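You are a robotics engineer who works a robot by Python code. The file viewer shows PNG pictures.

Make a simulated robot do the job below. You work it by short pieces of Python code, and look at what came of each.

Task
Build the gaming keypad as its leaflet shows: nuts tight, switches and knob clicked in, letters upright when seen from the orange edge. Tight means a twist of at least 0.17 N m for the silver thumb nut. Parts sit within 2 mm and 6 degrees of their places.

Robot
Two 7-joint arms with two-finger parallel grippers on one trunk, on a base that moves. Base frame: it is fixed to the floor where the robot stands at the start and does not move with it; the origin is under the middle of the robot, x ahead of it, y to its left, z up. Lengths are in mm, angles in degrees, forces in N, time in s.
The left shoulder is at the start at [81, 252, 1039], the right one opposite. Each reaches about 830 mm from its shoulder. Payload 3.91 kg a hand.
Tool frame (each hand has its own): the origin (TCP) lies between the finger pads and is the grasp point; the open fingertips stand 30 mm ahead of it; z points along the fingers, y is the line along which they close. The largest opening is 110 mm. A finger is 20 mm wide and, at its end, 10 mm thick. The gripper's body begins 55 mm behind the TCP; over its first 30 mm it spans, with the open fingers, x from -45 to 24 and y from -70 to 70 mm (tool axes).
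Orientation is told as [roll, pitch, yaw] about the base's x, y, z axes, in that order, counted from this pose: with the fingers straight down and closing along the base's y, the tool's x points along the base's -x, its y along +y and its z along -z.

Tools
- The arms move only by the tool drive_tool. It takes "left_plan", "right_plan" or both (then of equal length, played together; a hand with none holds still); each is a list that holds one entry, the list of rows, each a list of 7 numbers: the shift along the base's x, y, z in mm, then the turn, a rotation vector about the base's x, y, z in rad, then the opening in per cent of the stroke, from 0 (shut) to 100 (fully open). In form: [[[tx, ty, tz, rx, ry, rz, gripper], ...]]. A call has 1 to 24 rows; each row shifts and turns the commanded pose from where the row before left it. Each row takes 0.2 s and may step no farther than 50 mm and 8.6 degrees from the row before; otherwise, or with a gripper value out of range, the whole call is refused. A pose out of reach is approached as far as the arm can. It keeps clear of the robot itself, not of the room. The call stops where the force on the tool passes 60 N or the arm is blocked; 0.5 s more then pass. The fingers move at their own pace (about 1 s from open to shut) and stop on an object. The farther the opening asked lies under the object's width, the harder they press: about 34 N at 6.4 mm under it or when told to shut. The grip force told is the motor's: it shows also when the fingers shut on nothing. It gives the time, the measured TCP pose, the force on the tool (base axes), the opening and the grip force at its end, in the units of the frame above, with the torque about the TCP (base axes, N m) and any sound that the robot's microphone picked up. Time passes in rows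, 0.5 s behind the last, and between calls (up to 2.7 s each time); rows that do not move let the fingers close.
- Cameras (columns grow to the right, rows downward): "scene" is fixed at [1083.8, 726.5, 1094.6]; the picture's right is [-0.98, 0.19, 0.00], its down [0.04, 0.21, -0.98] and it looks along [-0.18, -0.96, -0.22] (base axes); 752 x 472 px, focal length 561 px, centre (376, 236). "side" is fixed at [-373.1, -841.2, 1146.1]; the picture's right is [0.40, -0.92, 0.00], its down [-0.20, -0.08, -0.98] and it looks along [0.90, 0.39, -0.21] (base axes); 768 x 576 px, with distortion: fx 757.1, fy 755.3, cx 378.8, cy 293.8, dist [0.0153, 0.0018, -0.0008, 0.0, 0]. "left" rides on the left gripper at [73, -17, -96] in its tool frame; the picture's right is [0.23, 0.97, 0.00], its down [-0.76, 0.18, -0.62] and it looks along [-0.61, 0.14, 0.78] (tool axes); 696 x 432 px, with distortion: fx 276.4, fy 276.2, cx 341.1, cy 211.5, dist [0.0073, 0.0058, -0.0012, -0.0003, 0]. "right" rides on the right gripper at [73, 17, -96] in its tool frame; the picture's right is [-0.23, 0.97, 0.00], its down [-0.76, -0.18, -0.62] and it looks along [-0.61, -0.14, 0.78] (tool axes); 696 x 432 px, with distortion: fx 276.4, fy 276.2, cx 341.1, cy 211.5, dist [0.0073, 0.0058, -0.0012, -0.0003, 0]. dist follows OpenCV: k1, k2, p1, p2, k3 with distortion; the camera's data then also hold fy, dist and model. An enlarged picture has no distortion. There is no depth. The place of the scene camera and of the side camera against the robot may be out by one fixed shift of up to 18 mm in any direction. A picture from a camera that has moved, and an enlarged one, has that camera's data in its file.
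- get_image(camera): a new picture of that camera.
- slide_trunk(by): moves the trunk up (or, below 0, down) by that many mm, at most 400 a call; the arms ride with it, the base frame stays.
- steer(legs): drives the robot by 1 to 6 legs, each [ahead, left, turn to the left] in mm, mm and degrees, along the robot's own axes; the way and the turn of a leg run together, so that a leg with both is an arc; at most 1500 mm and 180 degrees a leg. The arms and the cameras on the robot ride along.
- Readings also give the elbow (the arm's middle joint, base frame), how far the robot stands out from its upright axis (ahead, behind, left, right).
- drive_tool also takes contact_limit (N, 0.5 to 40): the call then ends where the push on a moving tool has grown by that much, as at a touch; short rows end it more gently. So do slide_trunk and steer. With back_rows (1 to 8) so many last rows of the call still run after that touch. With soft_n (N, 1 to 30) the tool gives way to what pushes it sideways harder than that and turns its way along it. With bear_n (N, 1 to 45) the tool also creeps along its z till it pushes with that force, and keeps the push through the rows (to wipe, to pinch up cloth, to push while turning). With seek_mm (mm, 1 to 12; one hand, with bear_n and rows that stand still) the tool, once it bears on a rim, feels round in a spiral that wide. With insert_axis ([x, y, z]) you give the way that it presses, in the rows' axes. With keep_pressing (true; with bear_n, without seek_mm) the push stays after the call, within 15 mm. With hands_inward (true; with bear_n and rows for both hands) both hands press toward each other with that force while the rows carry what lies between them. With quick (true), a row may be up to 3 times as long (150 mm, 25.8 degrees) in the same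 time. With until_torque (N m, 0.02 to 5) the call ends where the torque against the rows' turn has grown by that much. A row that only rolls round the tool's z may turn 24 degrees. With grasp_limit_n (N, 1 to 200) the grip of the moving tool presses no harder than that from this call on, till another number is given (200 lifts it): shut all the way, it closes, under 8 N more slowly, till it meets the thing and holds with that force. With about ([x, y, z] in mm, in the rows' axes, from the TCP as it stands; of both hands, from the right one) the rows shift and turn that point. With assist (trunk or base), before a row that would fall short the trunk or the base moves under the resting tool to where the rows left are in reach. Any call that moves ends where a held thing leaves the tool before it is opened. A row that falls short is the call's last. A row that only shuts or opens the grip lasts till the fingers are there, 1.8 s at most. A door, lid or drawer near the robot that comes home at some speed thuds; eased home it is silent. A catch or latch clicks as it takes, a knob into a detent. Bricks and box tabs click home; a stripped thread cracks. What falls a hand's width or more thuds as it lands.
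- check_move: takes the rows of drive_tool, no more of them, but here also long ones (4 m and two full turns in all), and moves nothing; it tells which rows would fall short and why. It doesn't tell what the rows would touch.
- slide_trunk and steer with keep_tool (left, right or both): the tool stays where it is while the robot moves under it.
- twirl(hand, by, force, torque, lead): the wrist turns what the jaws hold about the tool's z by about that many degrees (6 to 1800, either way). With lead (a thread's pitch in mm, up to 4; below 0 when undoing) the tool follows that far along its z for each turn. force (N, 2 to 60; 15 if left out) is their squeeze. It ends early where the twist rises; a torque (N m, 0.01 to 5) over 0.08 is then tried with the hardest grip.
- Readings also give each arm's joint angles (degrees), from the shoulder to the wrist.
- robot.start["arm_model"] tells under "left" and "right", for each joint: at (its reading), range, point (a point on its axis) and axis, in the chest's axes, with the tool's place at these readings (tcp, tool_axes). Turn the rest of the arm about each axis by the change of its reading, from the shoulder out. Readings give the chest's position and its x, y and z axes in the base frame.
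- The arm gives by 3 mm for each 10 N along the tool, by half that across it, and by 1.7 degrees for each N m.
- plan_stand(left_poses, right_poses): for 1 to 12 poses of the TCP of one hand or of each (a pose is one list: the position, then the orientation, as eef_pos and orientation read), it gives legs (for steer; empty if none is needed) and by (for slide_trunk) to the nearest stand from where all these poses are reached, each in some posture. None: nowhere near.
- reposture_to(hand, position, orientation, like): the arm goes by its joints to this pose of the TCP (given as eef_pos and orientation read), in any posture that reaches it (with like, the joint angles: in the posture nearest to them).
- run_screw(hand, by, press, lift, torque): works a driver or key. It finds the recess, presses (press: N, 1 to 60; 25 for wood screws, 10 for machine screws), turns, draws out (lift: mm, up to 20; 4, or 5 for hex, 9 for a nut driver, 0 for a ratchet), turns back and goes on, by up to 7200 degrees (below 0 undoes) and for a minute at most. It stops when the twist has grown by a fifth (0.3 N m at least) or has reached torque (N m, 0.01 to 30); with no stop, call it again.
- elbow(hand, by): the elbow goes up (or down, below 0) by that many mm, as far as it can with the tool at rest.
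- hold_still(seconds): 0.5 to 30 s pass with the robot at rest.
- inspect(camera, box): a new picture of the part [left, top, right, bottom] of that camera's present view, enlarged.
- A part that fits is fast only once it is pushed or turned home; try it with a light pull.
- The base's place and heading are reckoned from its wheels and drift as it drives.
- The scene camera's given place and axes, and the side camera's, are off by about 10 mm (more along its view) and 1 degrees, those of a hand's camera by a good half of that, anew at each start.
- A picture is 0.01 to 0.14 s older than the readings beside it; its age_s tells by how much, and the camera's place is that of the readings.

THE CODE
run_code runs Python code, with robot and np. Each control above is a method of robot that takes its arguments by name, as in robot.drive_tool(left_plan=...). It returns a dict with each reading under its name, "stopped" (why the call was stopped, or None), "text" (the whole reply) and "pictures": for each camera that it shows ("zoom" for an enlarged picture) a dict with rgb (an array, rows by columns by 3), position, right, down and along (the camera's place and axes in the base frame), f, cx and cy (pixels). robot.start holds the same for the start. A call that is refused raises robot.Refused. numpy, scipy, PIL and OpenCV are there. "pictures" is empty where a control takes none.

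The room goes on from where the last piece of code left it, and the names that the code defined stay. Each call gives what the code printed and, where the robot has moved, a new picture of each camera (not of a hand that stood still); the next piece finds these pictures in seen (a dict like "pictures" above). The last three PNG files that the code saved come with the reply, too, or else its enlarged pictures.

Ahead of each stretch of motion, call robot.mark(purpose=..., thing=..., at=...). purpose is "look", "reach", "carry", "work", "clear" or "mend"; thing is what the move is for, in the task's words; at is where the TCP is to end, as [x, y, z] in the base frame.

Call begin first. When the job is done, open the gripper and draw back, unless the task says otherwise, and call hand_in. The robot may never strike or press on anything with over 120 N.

Request:
begin()

```text
The code runs in /workdir/runs/start0.
time_s: 0.0
left_eef_pos: [564.2, 187.9, 1057.5]
left_orientation: [0.0, 0.0, 0.0]
left_force: [-0.6, 0.9, -0.8]
left_ft_torque: [0.01, 0.01, 0.03]
left_finger_gap: 110.1
left_grip_force: 0.1
left_joint angles: [136.2, 29.5, -72.5, 79.4, -82.8, 115.2, -126.7]
left_elbow: [375.1, 393.8, 1115.5]
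right_eef_pos: [327.0, -162.2, 1007.4]
right_orientation: [0.1, -0.1, 0.0]
right_force: [0.2, 0.4, 0.3]
right_ft_torque: [0.02, 0.02, -0.03]
right_finger_gap: 109.9
right_grip_force: 0.1
right_joint angles: [123.1, 37.3, -53.8, 134.0, -63.7, 115.2, -77.4]
right_elbow: [360.3, -434.6, 1054.3]
trunk travel left (down, up): [-300.0, 214.0]
robot x, y, heading: [0.2, -0.0, -0.2]
stands out: [617.0, 316.0, 468.0, 511.0]
chest position: [64.1, 0.8, 1048.9]
chest axes: [[0.8328, 0.0, -0.5536], [0.0, 1.0, 0.0], [0.5536, 0.0, 0.8328]]
at 0 s; pictures: scene, right, left, side
```

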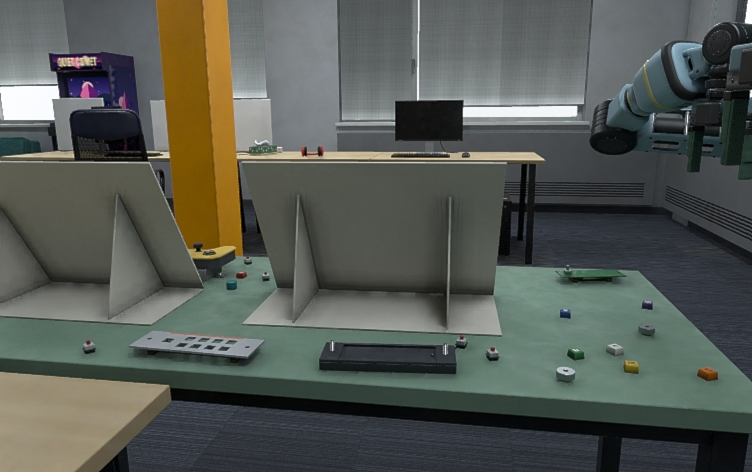

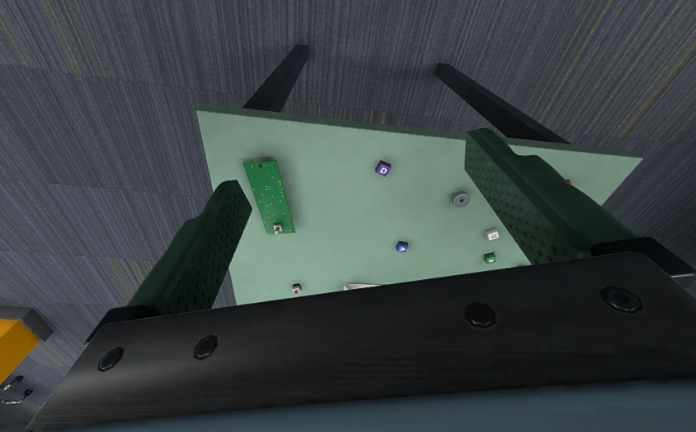

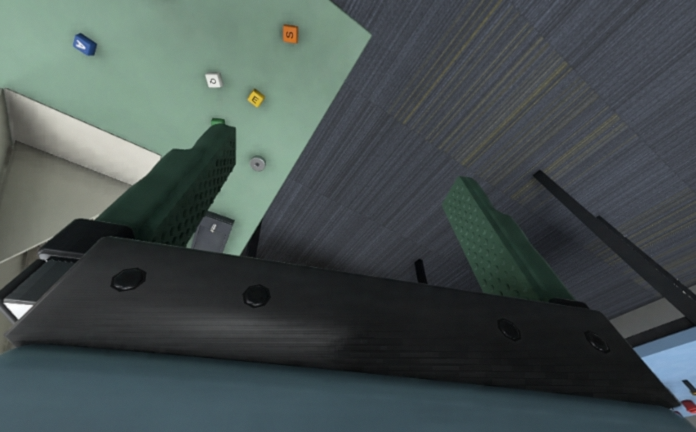

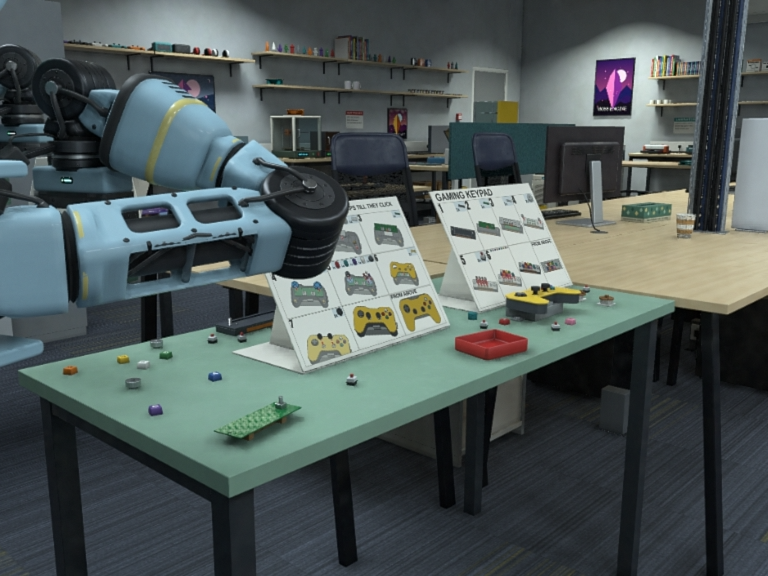

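```python
import numpy as np, cv2
from PIL import Image
print(robot.start.keys())
for k,v in robot.start['pictures'].items():
    print(k,{a:(b if a!='rgb' else b.shape) for a,b in v.items()})
print(robot.start['arm_model'])
r=robot.inspect(camera='side',box=[420,175,590,315])
print(r['text'])
r=robot.inspect(camera='side',box=[270,185,460,375])
r=robot.inspect(camera='side',box=[430,260,680,380])
```

```text
dict_keys(['stopped', 'text', 'time_s', 'left_eef_pos', 'left_orientation', 'left_force', 'left_ft_torque', 'left_finger_gap', 'left_grip_force', 'left_joint angles', 'left_elbow', 'right_eef_pos', 'right_orientation', 'right_force', 'right_ft_torque', 'right_finger_gap', 'right_grip_force', 'right_joint angles', 'right_elbow', 'trunk travel left (down, up)', 'robot x, y, heading', 'stands out', 'chest position', 'chest axes', 'pictures', 'arm_model'])
scene {'position': array([1083.8,  726.5, 1094.6]), 'right': array([-0.9821,  0.1884,  0.    ]), 'down': array([ 0.0407,  0.2123, -0.9763]), 'along': array([-0.184 , -0.9589, -0.2162]), 'f': 560.8, 'cx': 376.0, 'cy': 236.0, 'age_s': 0.021, 'rgb': (472, 752, 3)}
right {'position': array([ 254.4, -146.4, 1103.7]), 'right': array([0.2282, 0.9735, 0.0027]), 'down': array([ 0.7602, -0.1799,  0.6243]), 'along': array([ 0.6083, -0.1405, -0.7812]), 'f': 276.4, 'cx': 341.1, 'cy': 211.5, 'fy': 276.2, 'dist': array([ 0.0073,  0.0058, -0.0012, -0.0003,  0.    ]), 'model': 'radial', 'age_s': 0.046, 'rgb': (432, 696, 3)}
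left {'position': array([ 491.6,  170.4, 1153.2]), 'right': array([-2.275e-01,  9.738e-01, -2.000e-04]), 'down': array([0.7624, 0.1782, 0.6221]), 'along': array([ 0.6058,  0.1414, -0.7829]), 'f': 276.4, 'cx': 341.1, 'cy': 211.5, 'fy': 276.2, 'dist': array([ 0.0073,  0.0058, -0.0012, -0.0003,  0.    ]), 'model': 'radial', 'age_s': 0.029, 'rgb': (432, 696, 3)}
side {'position': array([-373.1, -841.2, 1146.1]), 'right': array([ 0.3952, -0.9186,  0.    ]), 'down': array([-0.1967, -0.0846, -0.9768]), 'along': array([ 0.8973,  0.386 , -0.2142]), 'f': 757.1, 'cx': 378.8, 'cy': 293.8, 'fy': 755.3, 'dist': array([ 0.0153,  0.0018, -0.0008,  0.    ,  0.    ]), 'model': 'radial', 'age_s': 0.026, 'rgb': (576, 768, 3)}
{'left': {'at': [136.21, 29.49, -72.47, 79.43, -82.75, 115.16, -126.71], 'range': [[-66.0, 170.0], [-23.0, 147.0], [-147.0, 147.0], [2.0, 144.0], [-164.0, 164.0], [-115.0, 115.0], [-172.0, 172.0]], 'point': [[20.0, 182.0, 0.0], [20.0, 252.0, 0.0], [80.1, 301.1, 62.7], [223.7, 390.9, 225.5], [262.1, 338.7, 305.3], [307.3, 187.1, 441.7], [337.7, 187.1, 395.9]], 'axis': [[0.0, -1.0, 0.0], [-0.7218, 0.0, 0.6921], [-0.6024, -0.4923, -0.6283], [0.7909, -0.2622, -0.5529], [-0.2161, 0.7256, -0.6532], [0.6677, 0.598, 0.4434], [-0.5529, -0.0005, 0.8332]], 'slides': [False, False, False, False, False, False, False], 'tcp': [412.3, 187.2, 283.4], 'tool_axes': [[-0.8332, -0.0003, -0.5529], [-0.0005, 1.0, 0.0002], [0.5529, 0.0005, -0.8332]]}, 'right': {'at': [123.09, 37.33, -53.78, 134.0, -63.7, 115.16, -77.45], 'range': [[-66.0, 170.0], [-23.0, 147.0], [-147.0, 147.0], [2.0, 144.0], [-164.0, 164.0], [-115.0, 115.0], [-172.0, 172.0]], 'point': [[20.0, -182.0, 0.0], [20.0, -252.0, 0.0], [86.5, -312.5, 43.3], [244.3, -434.6, 167.3], [221.2, -347.5, 216.8], [137.7, -163.1, 268.4], [168.2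, -163.0, 222.6]], 'axis': [[0.0, -1.0, 0.0], [0.5459, 0.0, -0.8378], [0.6662, -0.6064, 0.4341], [-0.7406, -0.4699, 0.4803], [-0.3999, 0.8827, 0.2468], [-0.8121, -0.2165, -0.5418], [0.5546, 0.0022, -0.8321]], 'slides': [False, False, False, False, False, False, False], 'tcp': [243.0, -162.7, 110.3], 'tool_axes': [[-0.8321, 0.0009, -0.5546], [-0.0005, 1.0, 0.0023], [0.5546, 0.0022, -0.8321]]}}
4.11 times; it has an f, cx and cy of its own
at 0 s; pictures: 002_zoom.png, 003_zoom.png, 004_zoom.png
```

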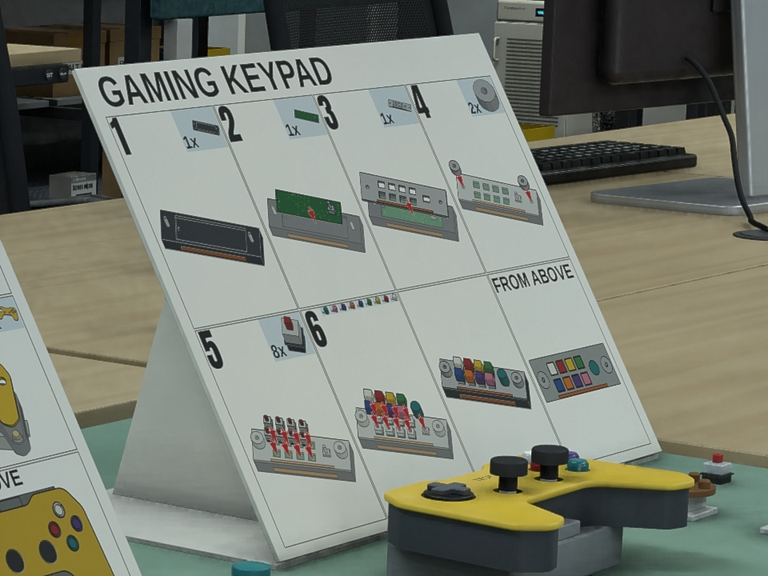

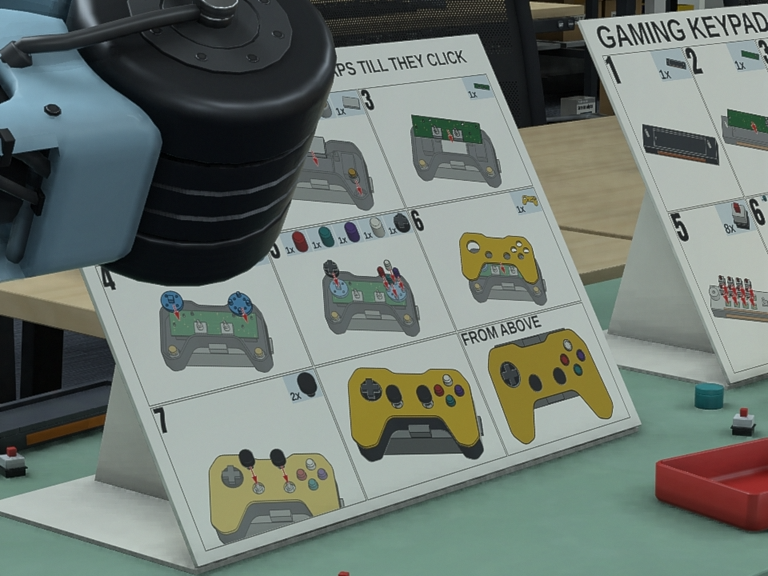

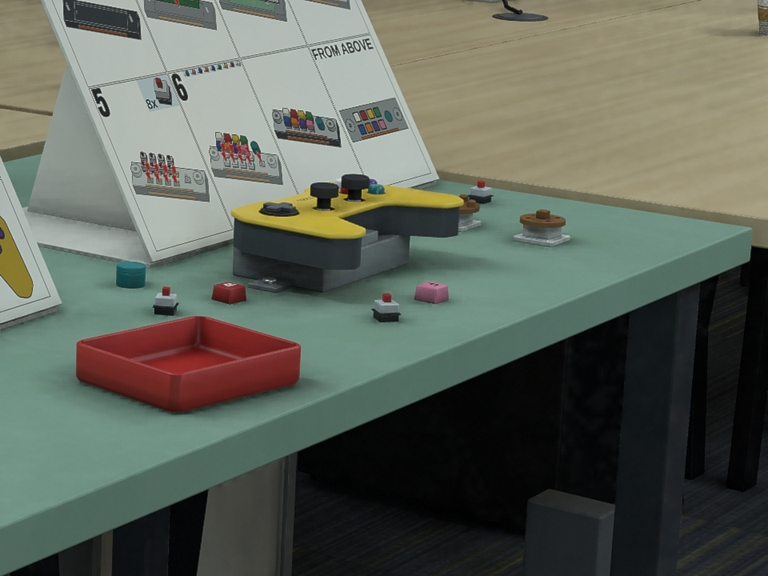

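```python
def zoom(cam,box,name=None,scale=1):
    r=robot.inspect(camera=cam,box=box)
    p=r['pictures']['zoom']
    if name:
        im=Image.fromarray(p['rgb'])
        if scale!=1: im=im.resize((int(im.width*scale),int(im.height*scale)),Image.LANCZOS)
        im.save(name)
    return p
z=zoom('side',[520,235,580,280],'a.png',1.5)
z=zoom('side',[465,235,535,290],'b.png',1.5)
z=zoom('side',[440,185,550,245],'c.png',1.5)
```

```text
at 0 s; pictures: a.png, b.png, c.png
```

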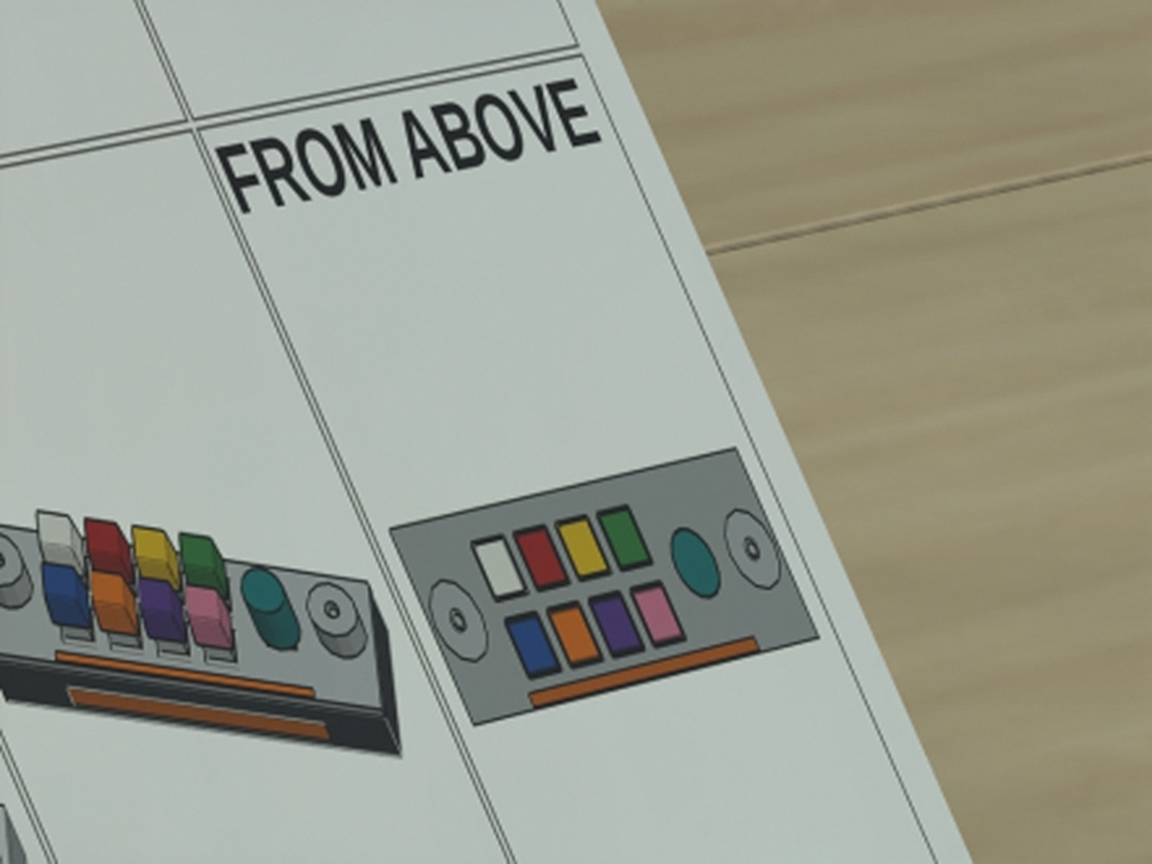

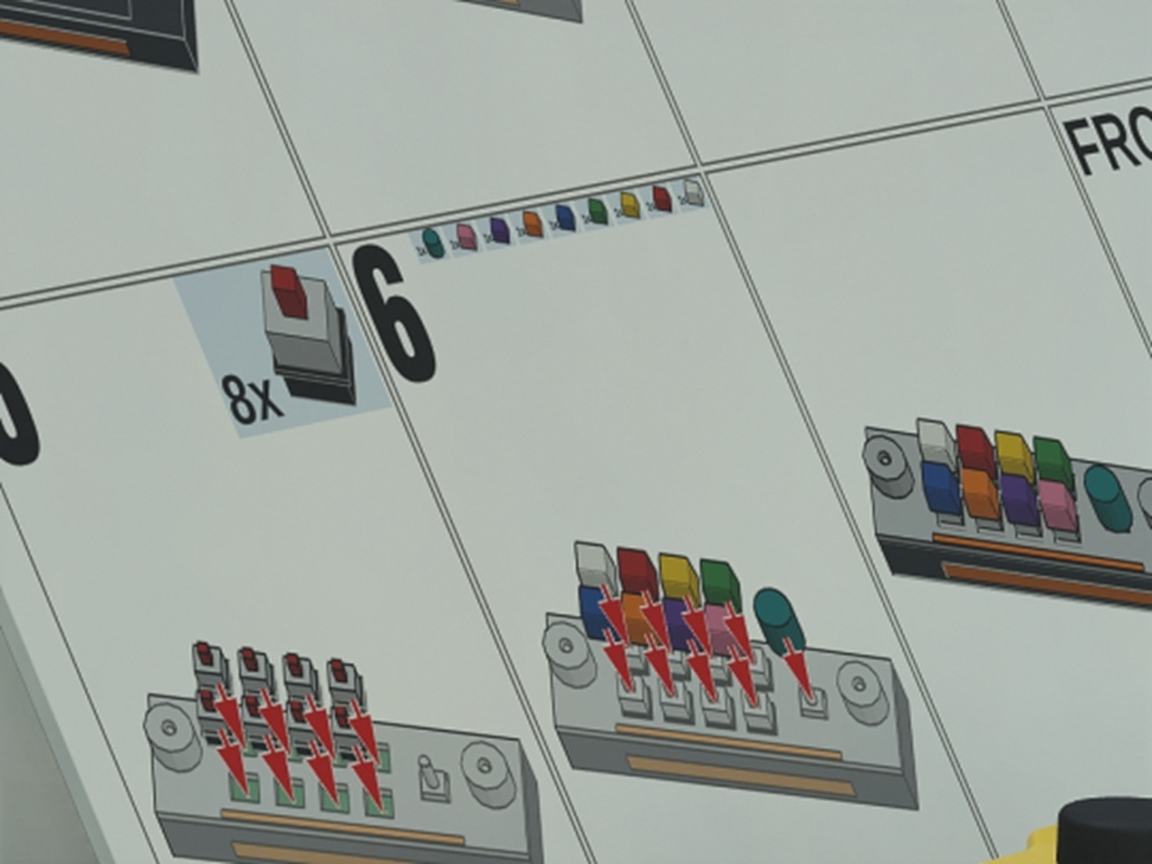

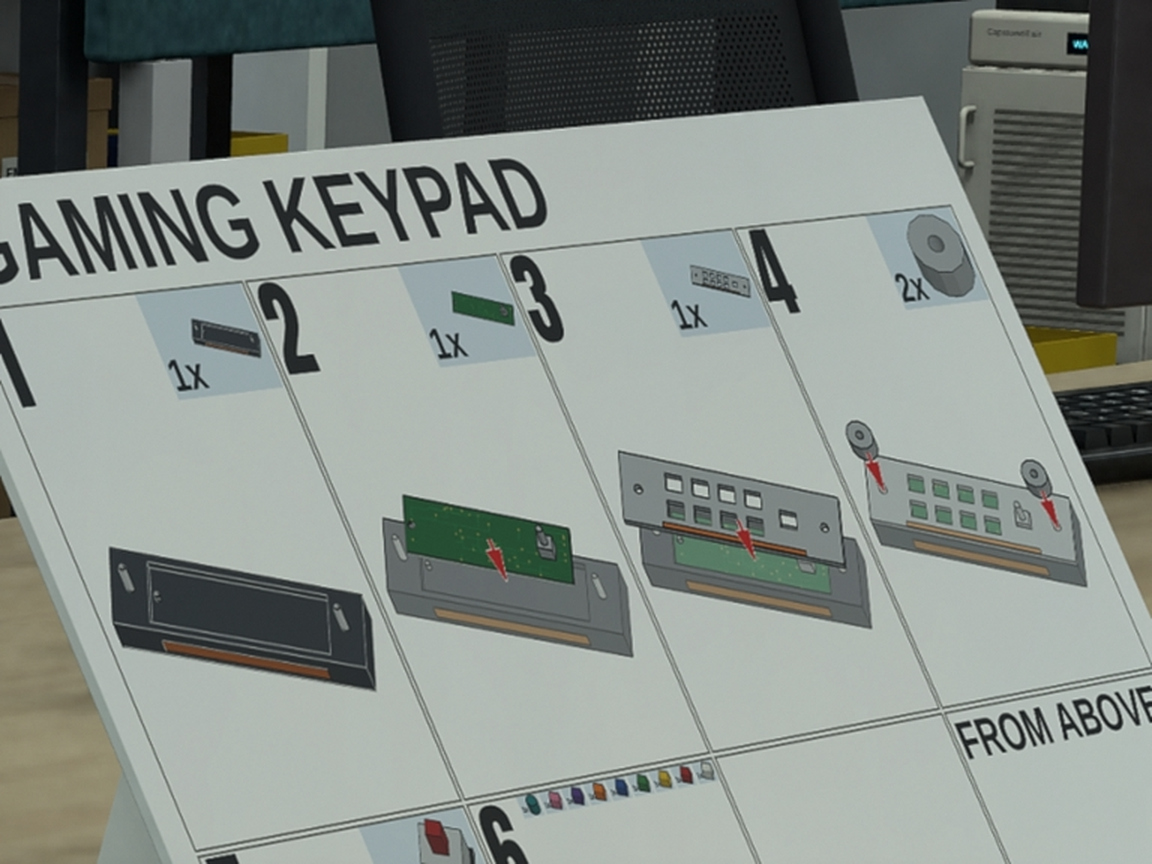

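```python
z=zoom('scene',[300,310,520,400],'a.png',1.5)
z=zoom('scene',[60,300,280,390],'b.png',1.5)
z=zoom('scene',[530,250,750,400],'c.png',1.5)
```

```text
at 0 s; pictures: a.png, b.png, c.png
```

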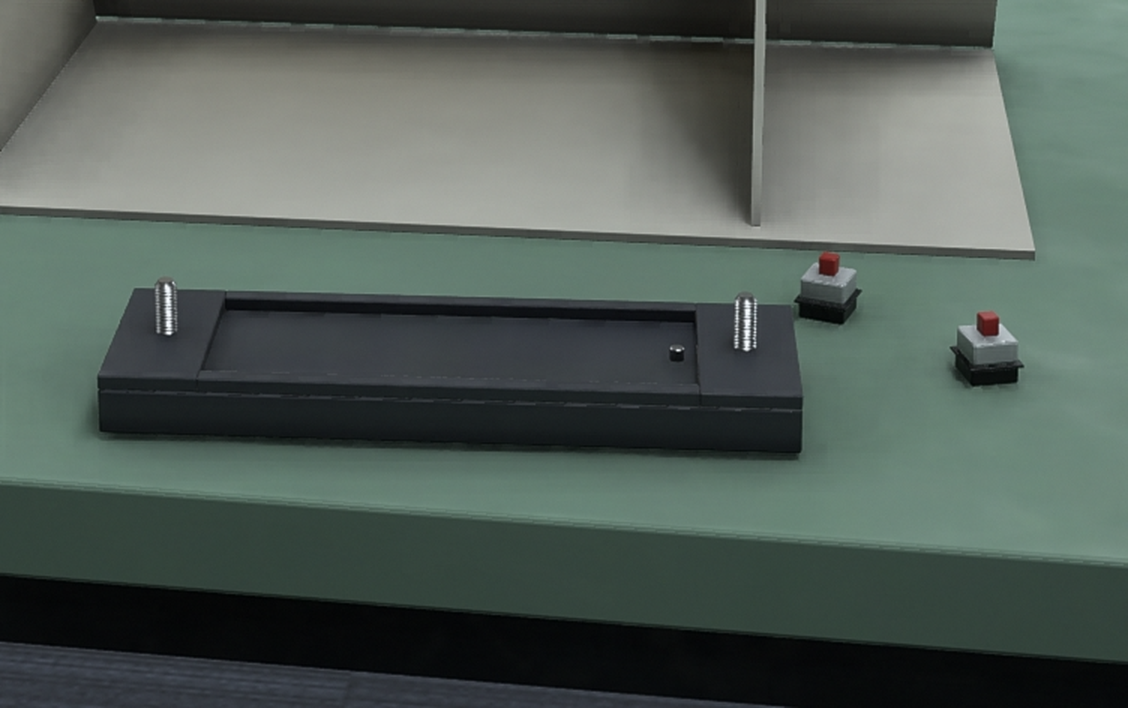

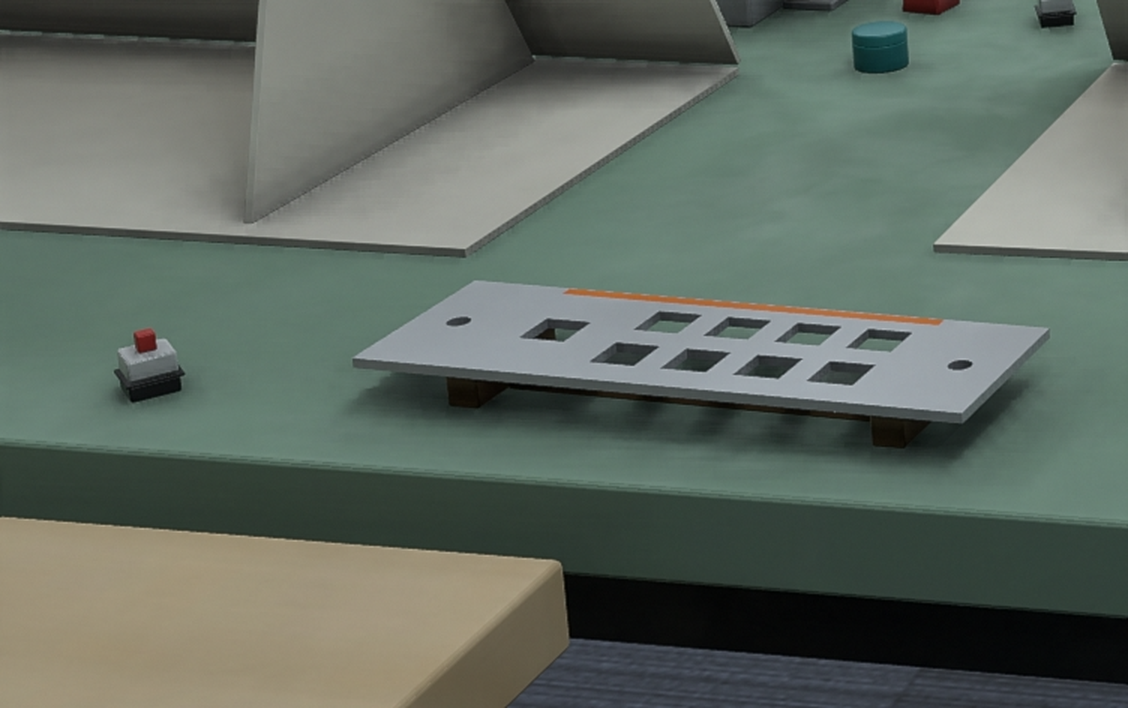

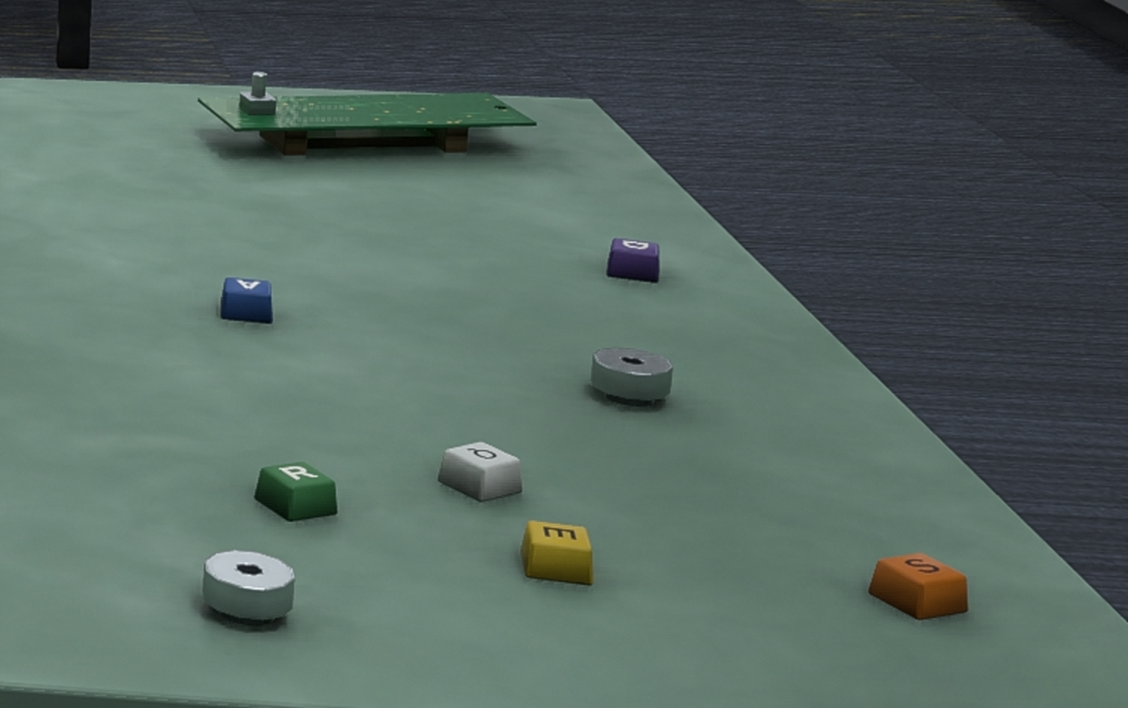

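```python
z=zoom('scene',[170,230,290,310],'a.png',1.5)
z=zoom('side',[20,310,300,460],'b.png',1.5)
z=zoom('side',[530,270,680,345],'c.png',1.5)
```

```text
at 0 s; pictures: a.png, b.png, c.png
```

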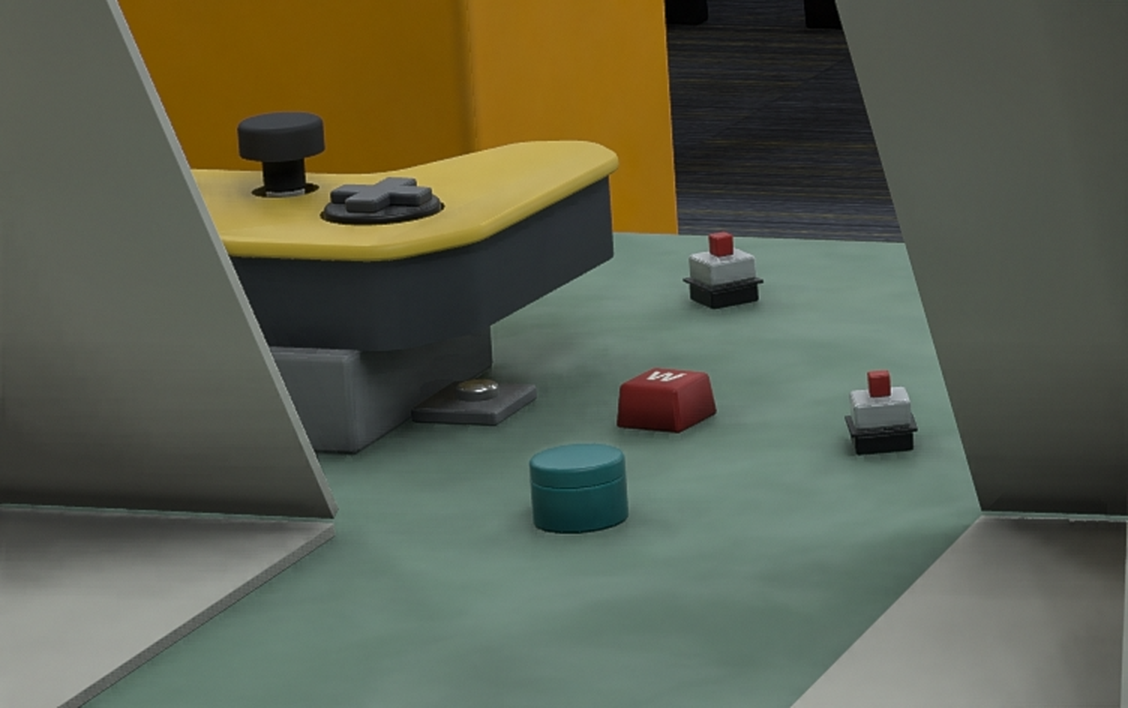

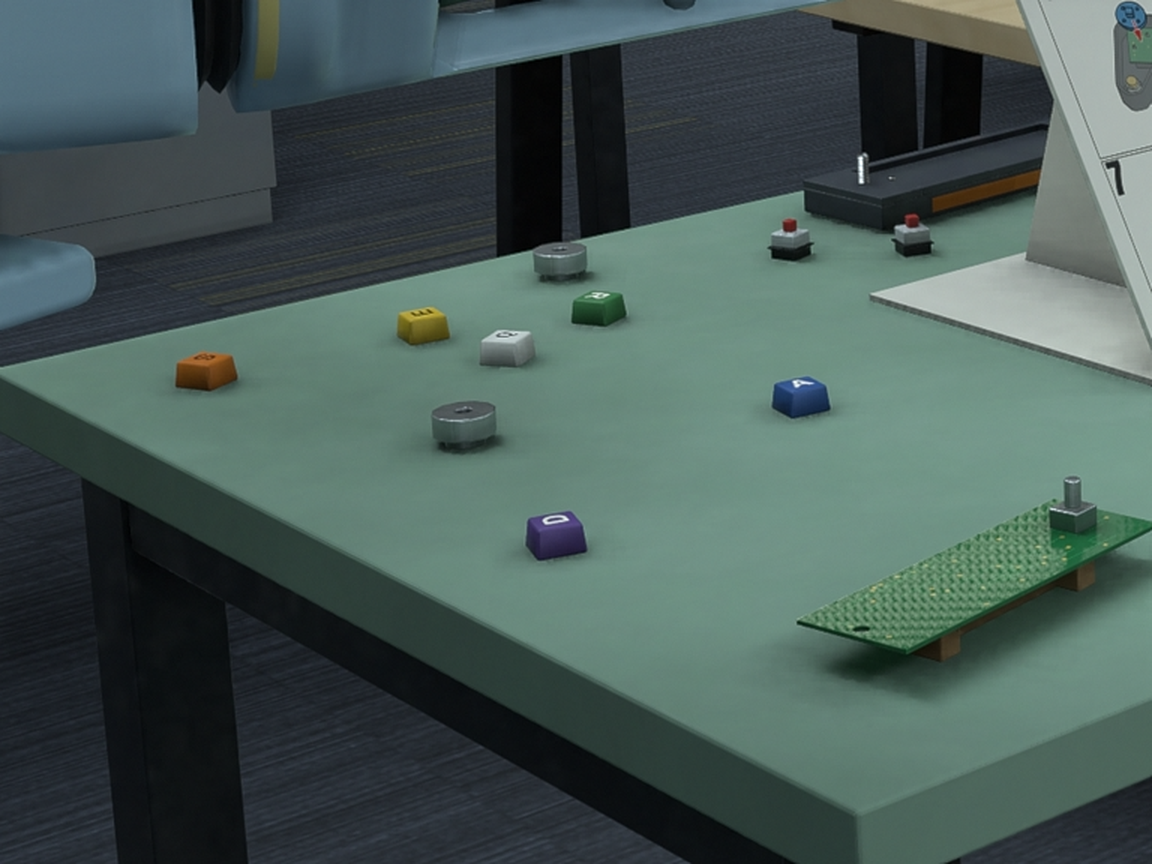

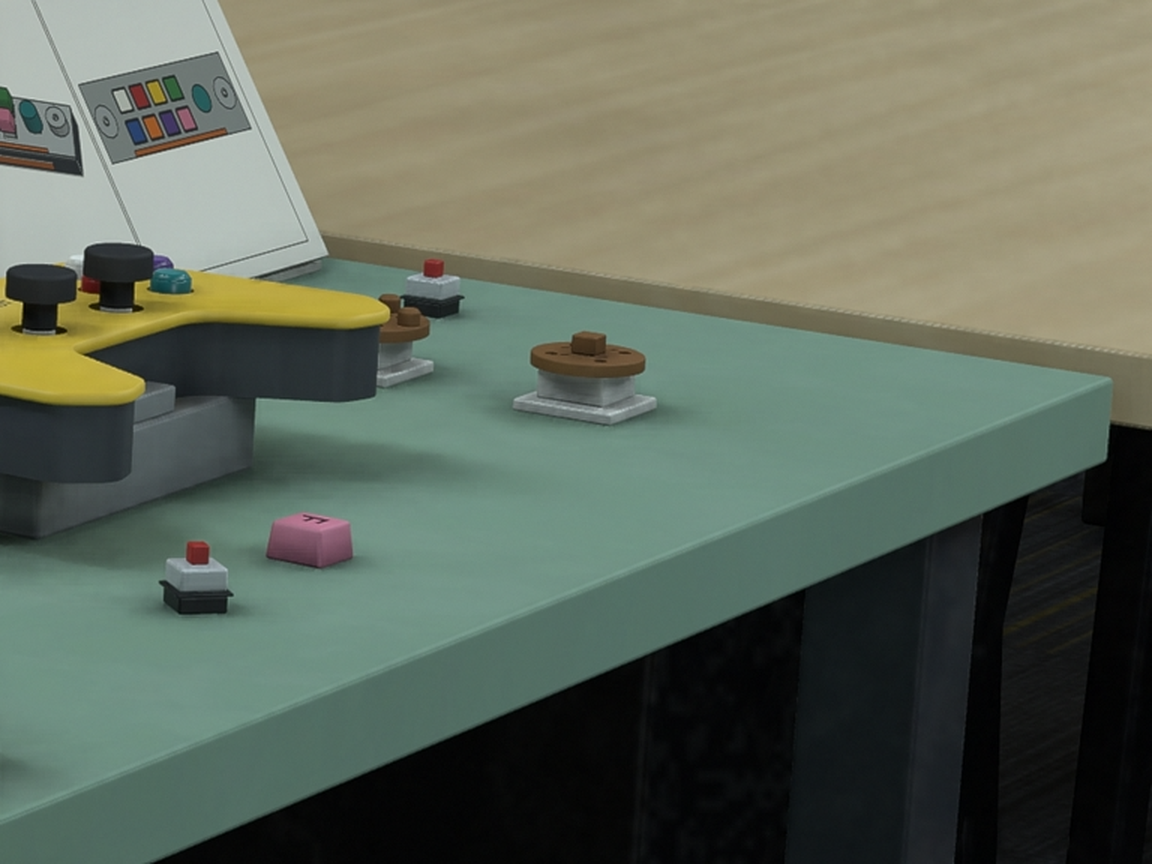

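```python
from scipy.spatial.transform import Rotation as Rot
from scipy.optimize import least_squares
np.set_printoptions(precision=2,suppress=True,linewidth=160)
S0=robot.start['pictures']
def ray(p,u,v):
    fy=p.get('fy',p['f'])
    if 'dist' in p and p['dist'] is not None:
        K=np.array([[p['f'],0,p['cx']],[0,fy,p['cy']],[0,0,1]])
        x,y=cv2.undistortPoints(np.array([[[u,v]]],float),K,np.array(p['dist'],float))[0,0]
    else:
        x=(u-p['cx'])/p['f'];y=(v-p['cy'])/fy
    d=np.array(p['along'])+x*np.array(p['right'])+y*np.array(p['down'])
    return np.array(p['position'],float),d/np.linalg.norm(d)
def onz(p,u,v,z):
    o,d=ray(p,u,v);return o+d*(z-o[2])/d[2]
def proj(p,X):
    X=np.atleast_2d(np.array(X,float))-p['position']
    z=X@p['along'];x=X@p['right']/z;y=X@p['down']/z
    if 'dist' in p and p['dist'] is not None:
        k1,k2,p1,p2,k3=p['dist'];r2=x*x+y*y;s=1+k1*r2+k2*r2*r2+k3*r2**3
        x,y=x*s+2*p1*x*y+p2*(r2+2*x*x),y*s+p1*(r2+2*y*y)+2*p2*x*y
    return np.stack([p['cx']+p['f']*x,p['cy']+p.get('fy',p['f'])*y],-1)
def tri(*obs):
    A=np.zeros((3,3));b=np.zeros(3);R=[]
    for p,u,v in obs:
        o,d=ray(p,u,v);M=np.eye(3)-np.outer(d,d);A+=M;b+=M@o;R.append((o,M))
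    X=np.linalg.solve(A,b)
    return X,[round(float(np.linalg.norm(M@(X-o))),1) for o,M in R]
sc,sd,L,R_=S0['scene'],S0['side'],S0['left'],S0['right']
print('orange',tri((sc,708,373),(sd,70,370),(L,290,34)))
print('blue',tri((sc,566,313),(sd,214.5,376),(L,85,44),(R_,402,246)))
print('blue hand',tri((L,85,44),(R_,402,246)))
print('white',tri((sc,615,349),(sd,143,364),(L,213,80),(R_,492,234)))
print('white hand',tri((L,213,80),(R_,492,234)))
print('purple',tri((sc,647,304),(sd,155,410),(R_,384,168)))
print('knob',tri((sc,231.5,285),(sd,472.5,315)))
print('table corner',tri((sd,229,479),(R_,196,110)), tri((sd,20,370),(R_,643,157),(L,371,36)))
```

```text
orange (array([536.46, 123.87, 752.9 ]), [18.5, 10.0, 10.7])
blue (array([ 607.25, -118.85,  758.08]), [19.4, 12.2, 7.4, 12.5])
blue hand (array([ 615.59, -119.94,  763.56]), [3.0, 3.0])
white (array([613.25,  30.79, 757.99]), [19.7, 11.4, 7.2, 12.8])
white hand (array([619.25,  28.05, 766.58]), [2.4, 2.4])
purple (array([ 443.99, -128.81,  757.3 ]), [19.1, 13.0, 14.8])
knob (array([1166.39, -399.5 ,  750.98]), [0.3, 0.3])
table corner (array([ 326.04, -351.45,  739.91]), [5.8, 5.8]) (array([528.87, 219.02, 744.34]), [6.3, 8.2, 3.3])
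at 0 s; pictures: none, as the robot has not moved
```

```python
def topview(p,x0,x1,y0,y1,z,res=1.0):
    # image: up = +x, left=+y
    xs=np.arange(x1,x0,-res);ys=np.arange(y1,y0,-res)
    Y,X=np.meshgrid(ys,xs)
    P=np.stack([X.ravel(),Y.ravel(),np.full(X.size,z)],-1)
    uv=proj(p,P).astype(np.float32)
    uv[((P-p['position'])@p['along'])<=1]=-1
    return cv2.remap(p['rgb'],uv[:,0].reshape(X.shape),uv[:,1].reshape(X.shape),cv2.INTER_CUBIC)
def grid(im,x0,x1,y0,y1,res,step):
    im=im.copy()
    for x in np.arange(np.ceil(x0/step)*step,x1,step):
        r=int(round((x1-x)/res));cv2.line(im,(0,r),(im.shape[1],r),(255,255,0),1);cv2.putText(im,str(int(x)),(2,r-2),0,0.4,(255,255,255),1)
    for y in np.arange(np.ceil(y0/step)*step,y1,step):
        c=int(round((y1-y)/res));cv2.line(im,(c,0),(c,im.shape[0]),(255,255,0),1);cv2.putText(im,str(int(y)),(c+2,12),0,0.4,(255,255,255),1)
    return im
a=grid(topview(sc,200,1900,-900,500,750,1.7),200,1900,-900,500,1.7,200)
b=grid(topview(sd,200,1900,-900,500,750,1.7),200,1900,-900,500,1.7,200)
Image.fromarray(np.hstack([a,b])).save('a.png')
z=zoom('side',[200,290,500,440],'b.png',1.5)
z=zoom('side',[420,280,520,330],'c.png',1.5)
```

```text
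at 0 s; pictures: a.png, b.png, c.png
```

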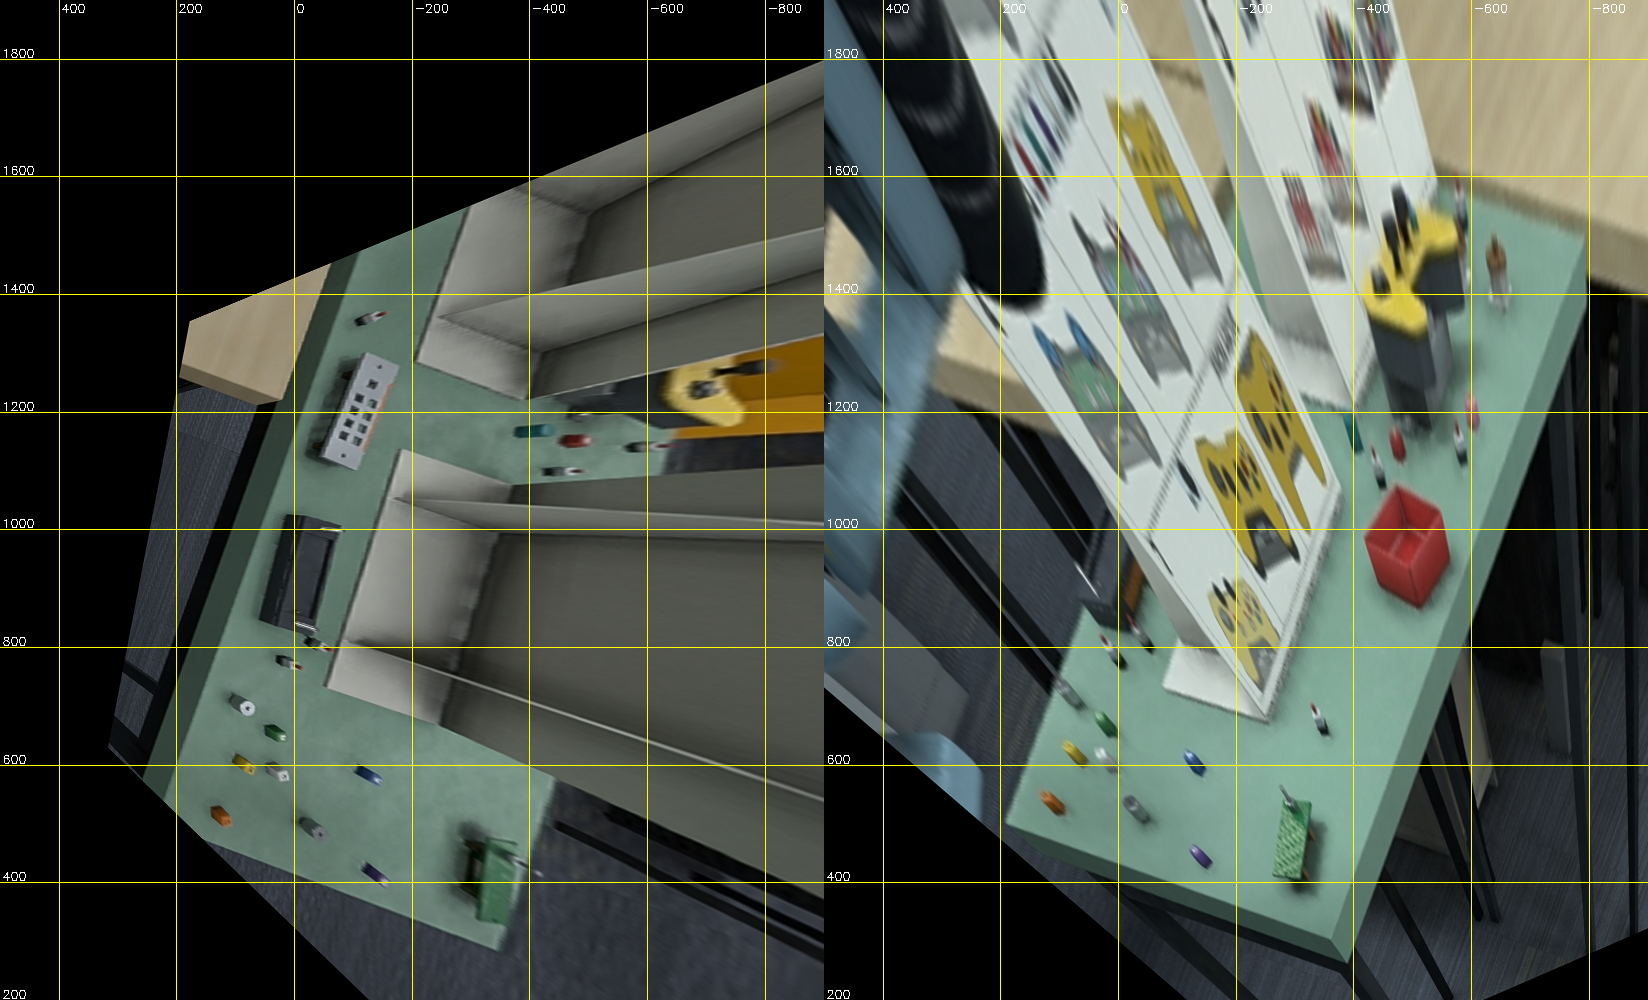

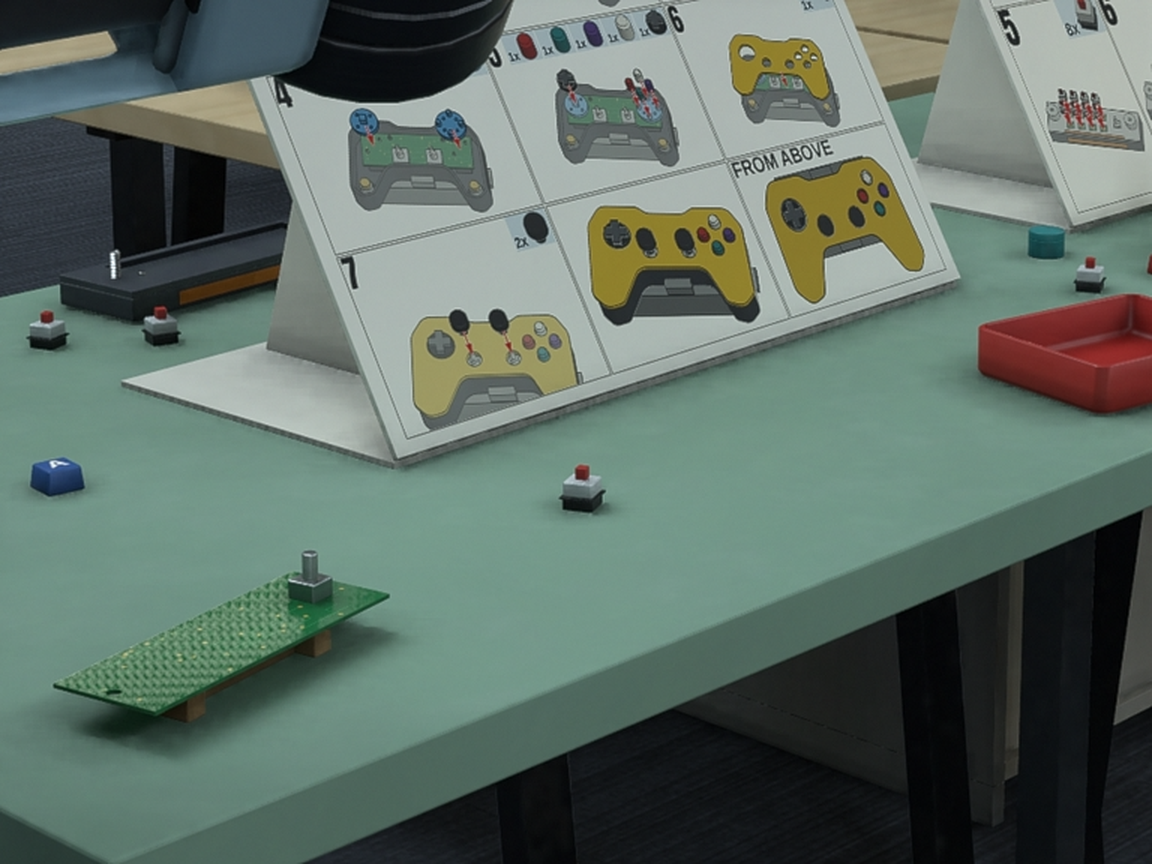

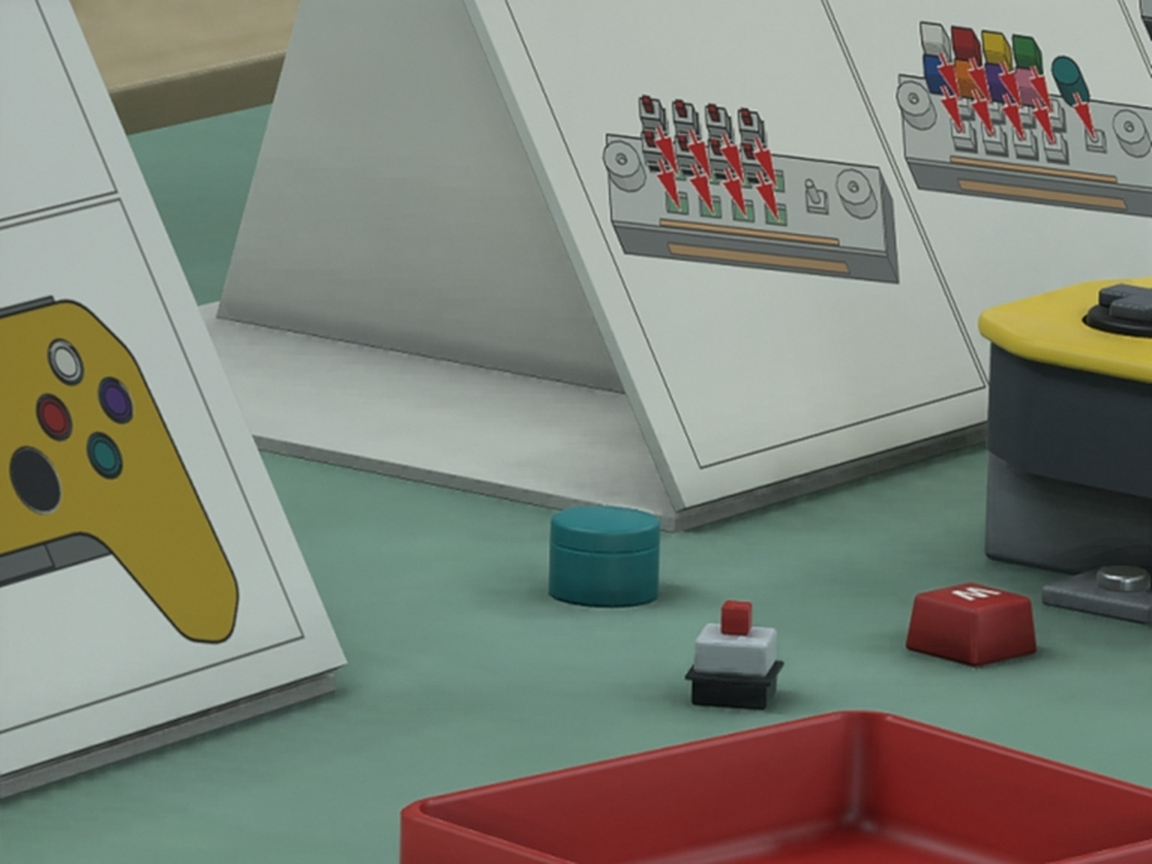

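```python
import time
print('leaf1 top right(u+)',tri((sc,240,162),(sd,398,195)))
print('leaf1 top near on z', [onz(sc,506,163,z) for z in (980,1000,1020)])
print('leaf2 top near',tri((sc,151,163),(sd,429.5,191)))
print('leaf2 top far', [onz(sd,528,183,z) for z in (980,1000,1020)])
print('desk corner',tri((sc,170,385),(sd,221,281)))
print('pillar foot',onz(R_,53,333,0),onz(R_,30,308,0),onz(R_,0,306,0))
print('pillar rays',[onz(sc,u,255,z) for u,z in [(178,600),(243,600),(178,500),(243,500),(178,400),(243,400)]])
zp=zoom('scene',[120,320,275,372])
a=grid(topview(zp,1060,1330,-220,10,762,0.3),1060,1330,-220,10,0.3,50)
zt=zoom('scene',[310,330,470,385])
b=grid(topview(zt,790,1060,-100,130,766,0.3),790,1060,-100,130,0.3,50)
Image.fromarray(np.hstack([a,b])).save('a.png')
z=zoom('right',[0,0,348,432],'b.png',1.5)
z=zoom('left',[348,0,696,432],'c.png',1.5)
```

```text
leaf1 top right(u+) (array([1129.11, -239.79, 1009.84]), [3.0, 3.0])
leaf1 top near on z [array([ 547.59, -486.02,  980.  ]), array([ 641.17, -274.41, 1000.  ]), array([ 734.75,  -62.8 , 1020.  ])]
leaf2 top near (array([1273.52, -259.41, 1008.54]), [3.4, 3.4])
leaf2 top far [array([1971.51, -333.05,  980.  ]), array([1689.19, -394.24, 1000.  ]), array([1406.88, -455.43, 1020.  ])]
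desk corner (array([1166.69,  223.58,  810.22]), [38.2, 38.2])
pillar foot [ 1769.44 -2760.7      0.  ] [ 1452.76 -2620.66     0.  ] [ 1384.59 -2779.93     0.  ]
pillar rays [array([ 1409.45, -1293.8 ,   600.  ]), array([ 1183.59, -1250.47,   600.  ]), array([ 1475.29, -1702.27,   500.  ]), array([ 1203.77, -1650.18,   500.  ]), array([ 1541.13, -2110.74,   400.  ]), array([ 1223.94, -2049.89,   400.  ])]
at 0 s; pictures: a.png, b.png, c.png
```

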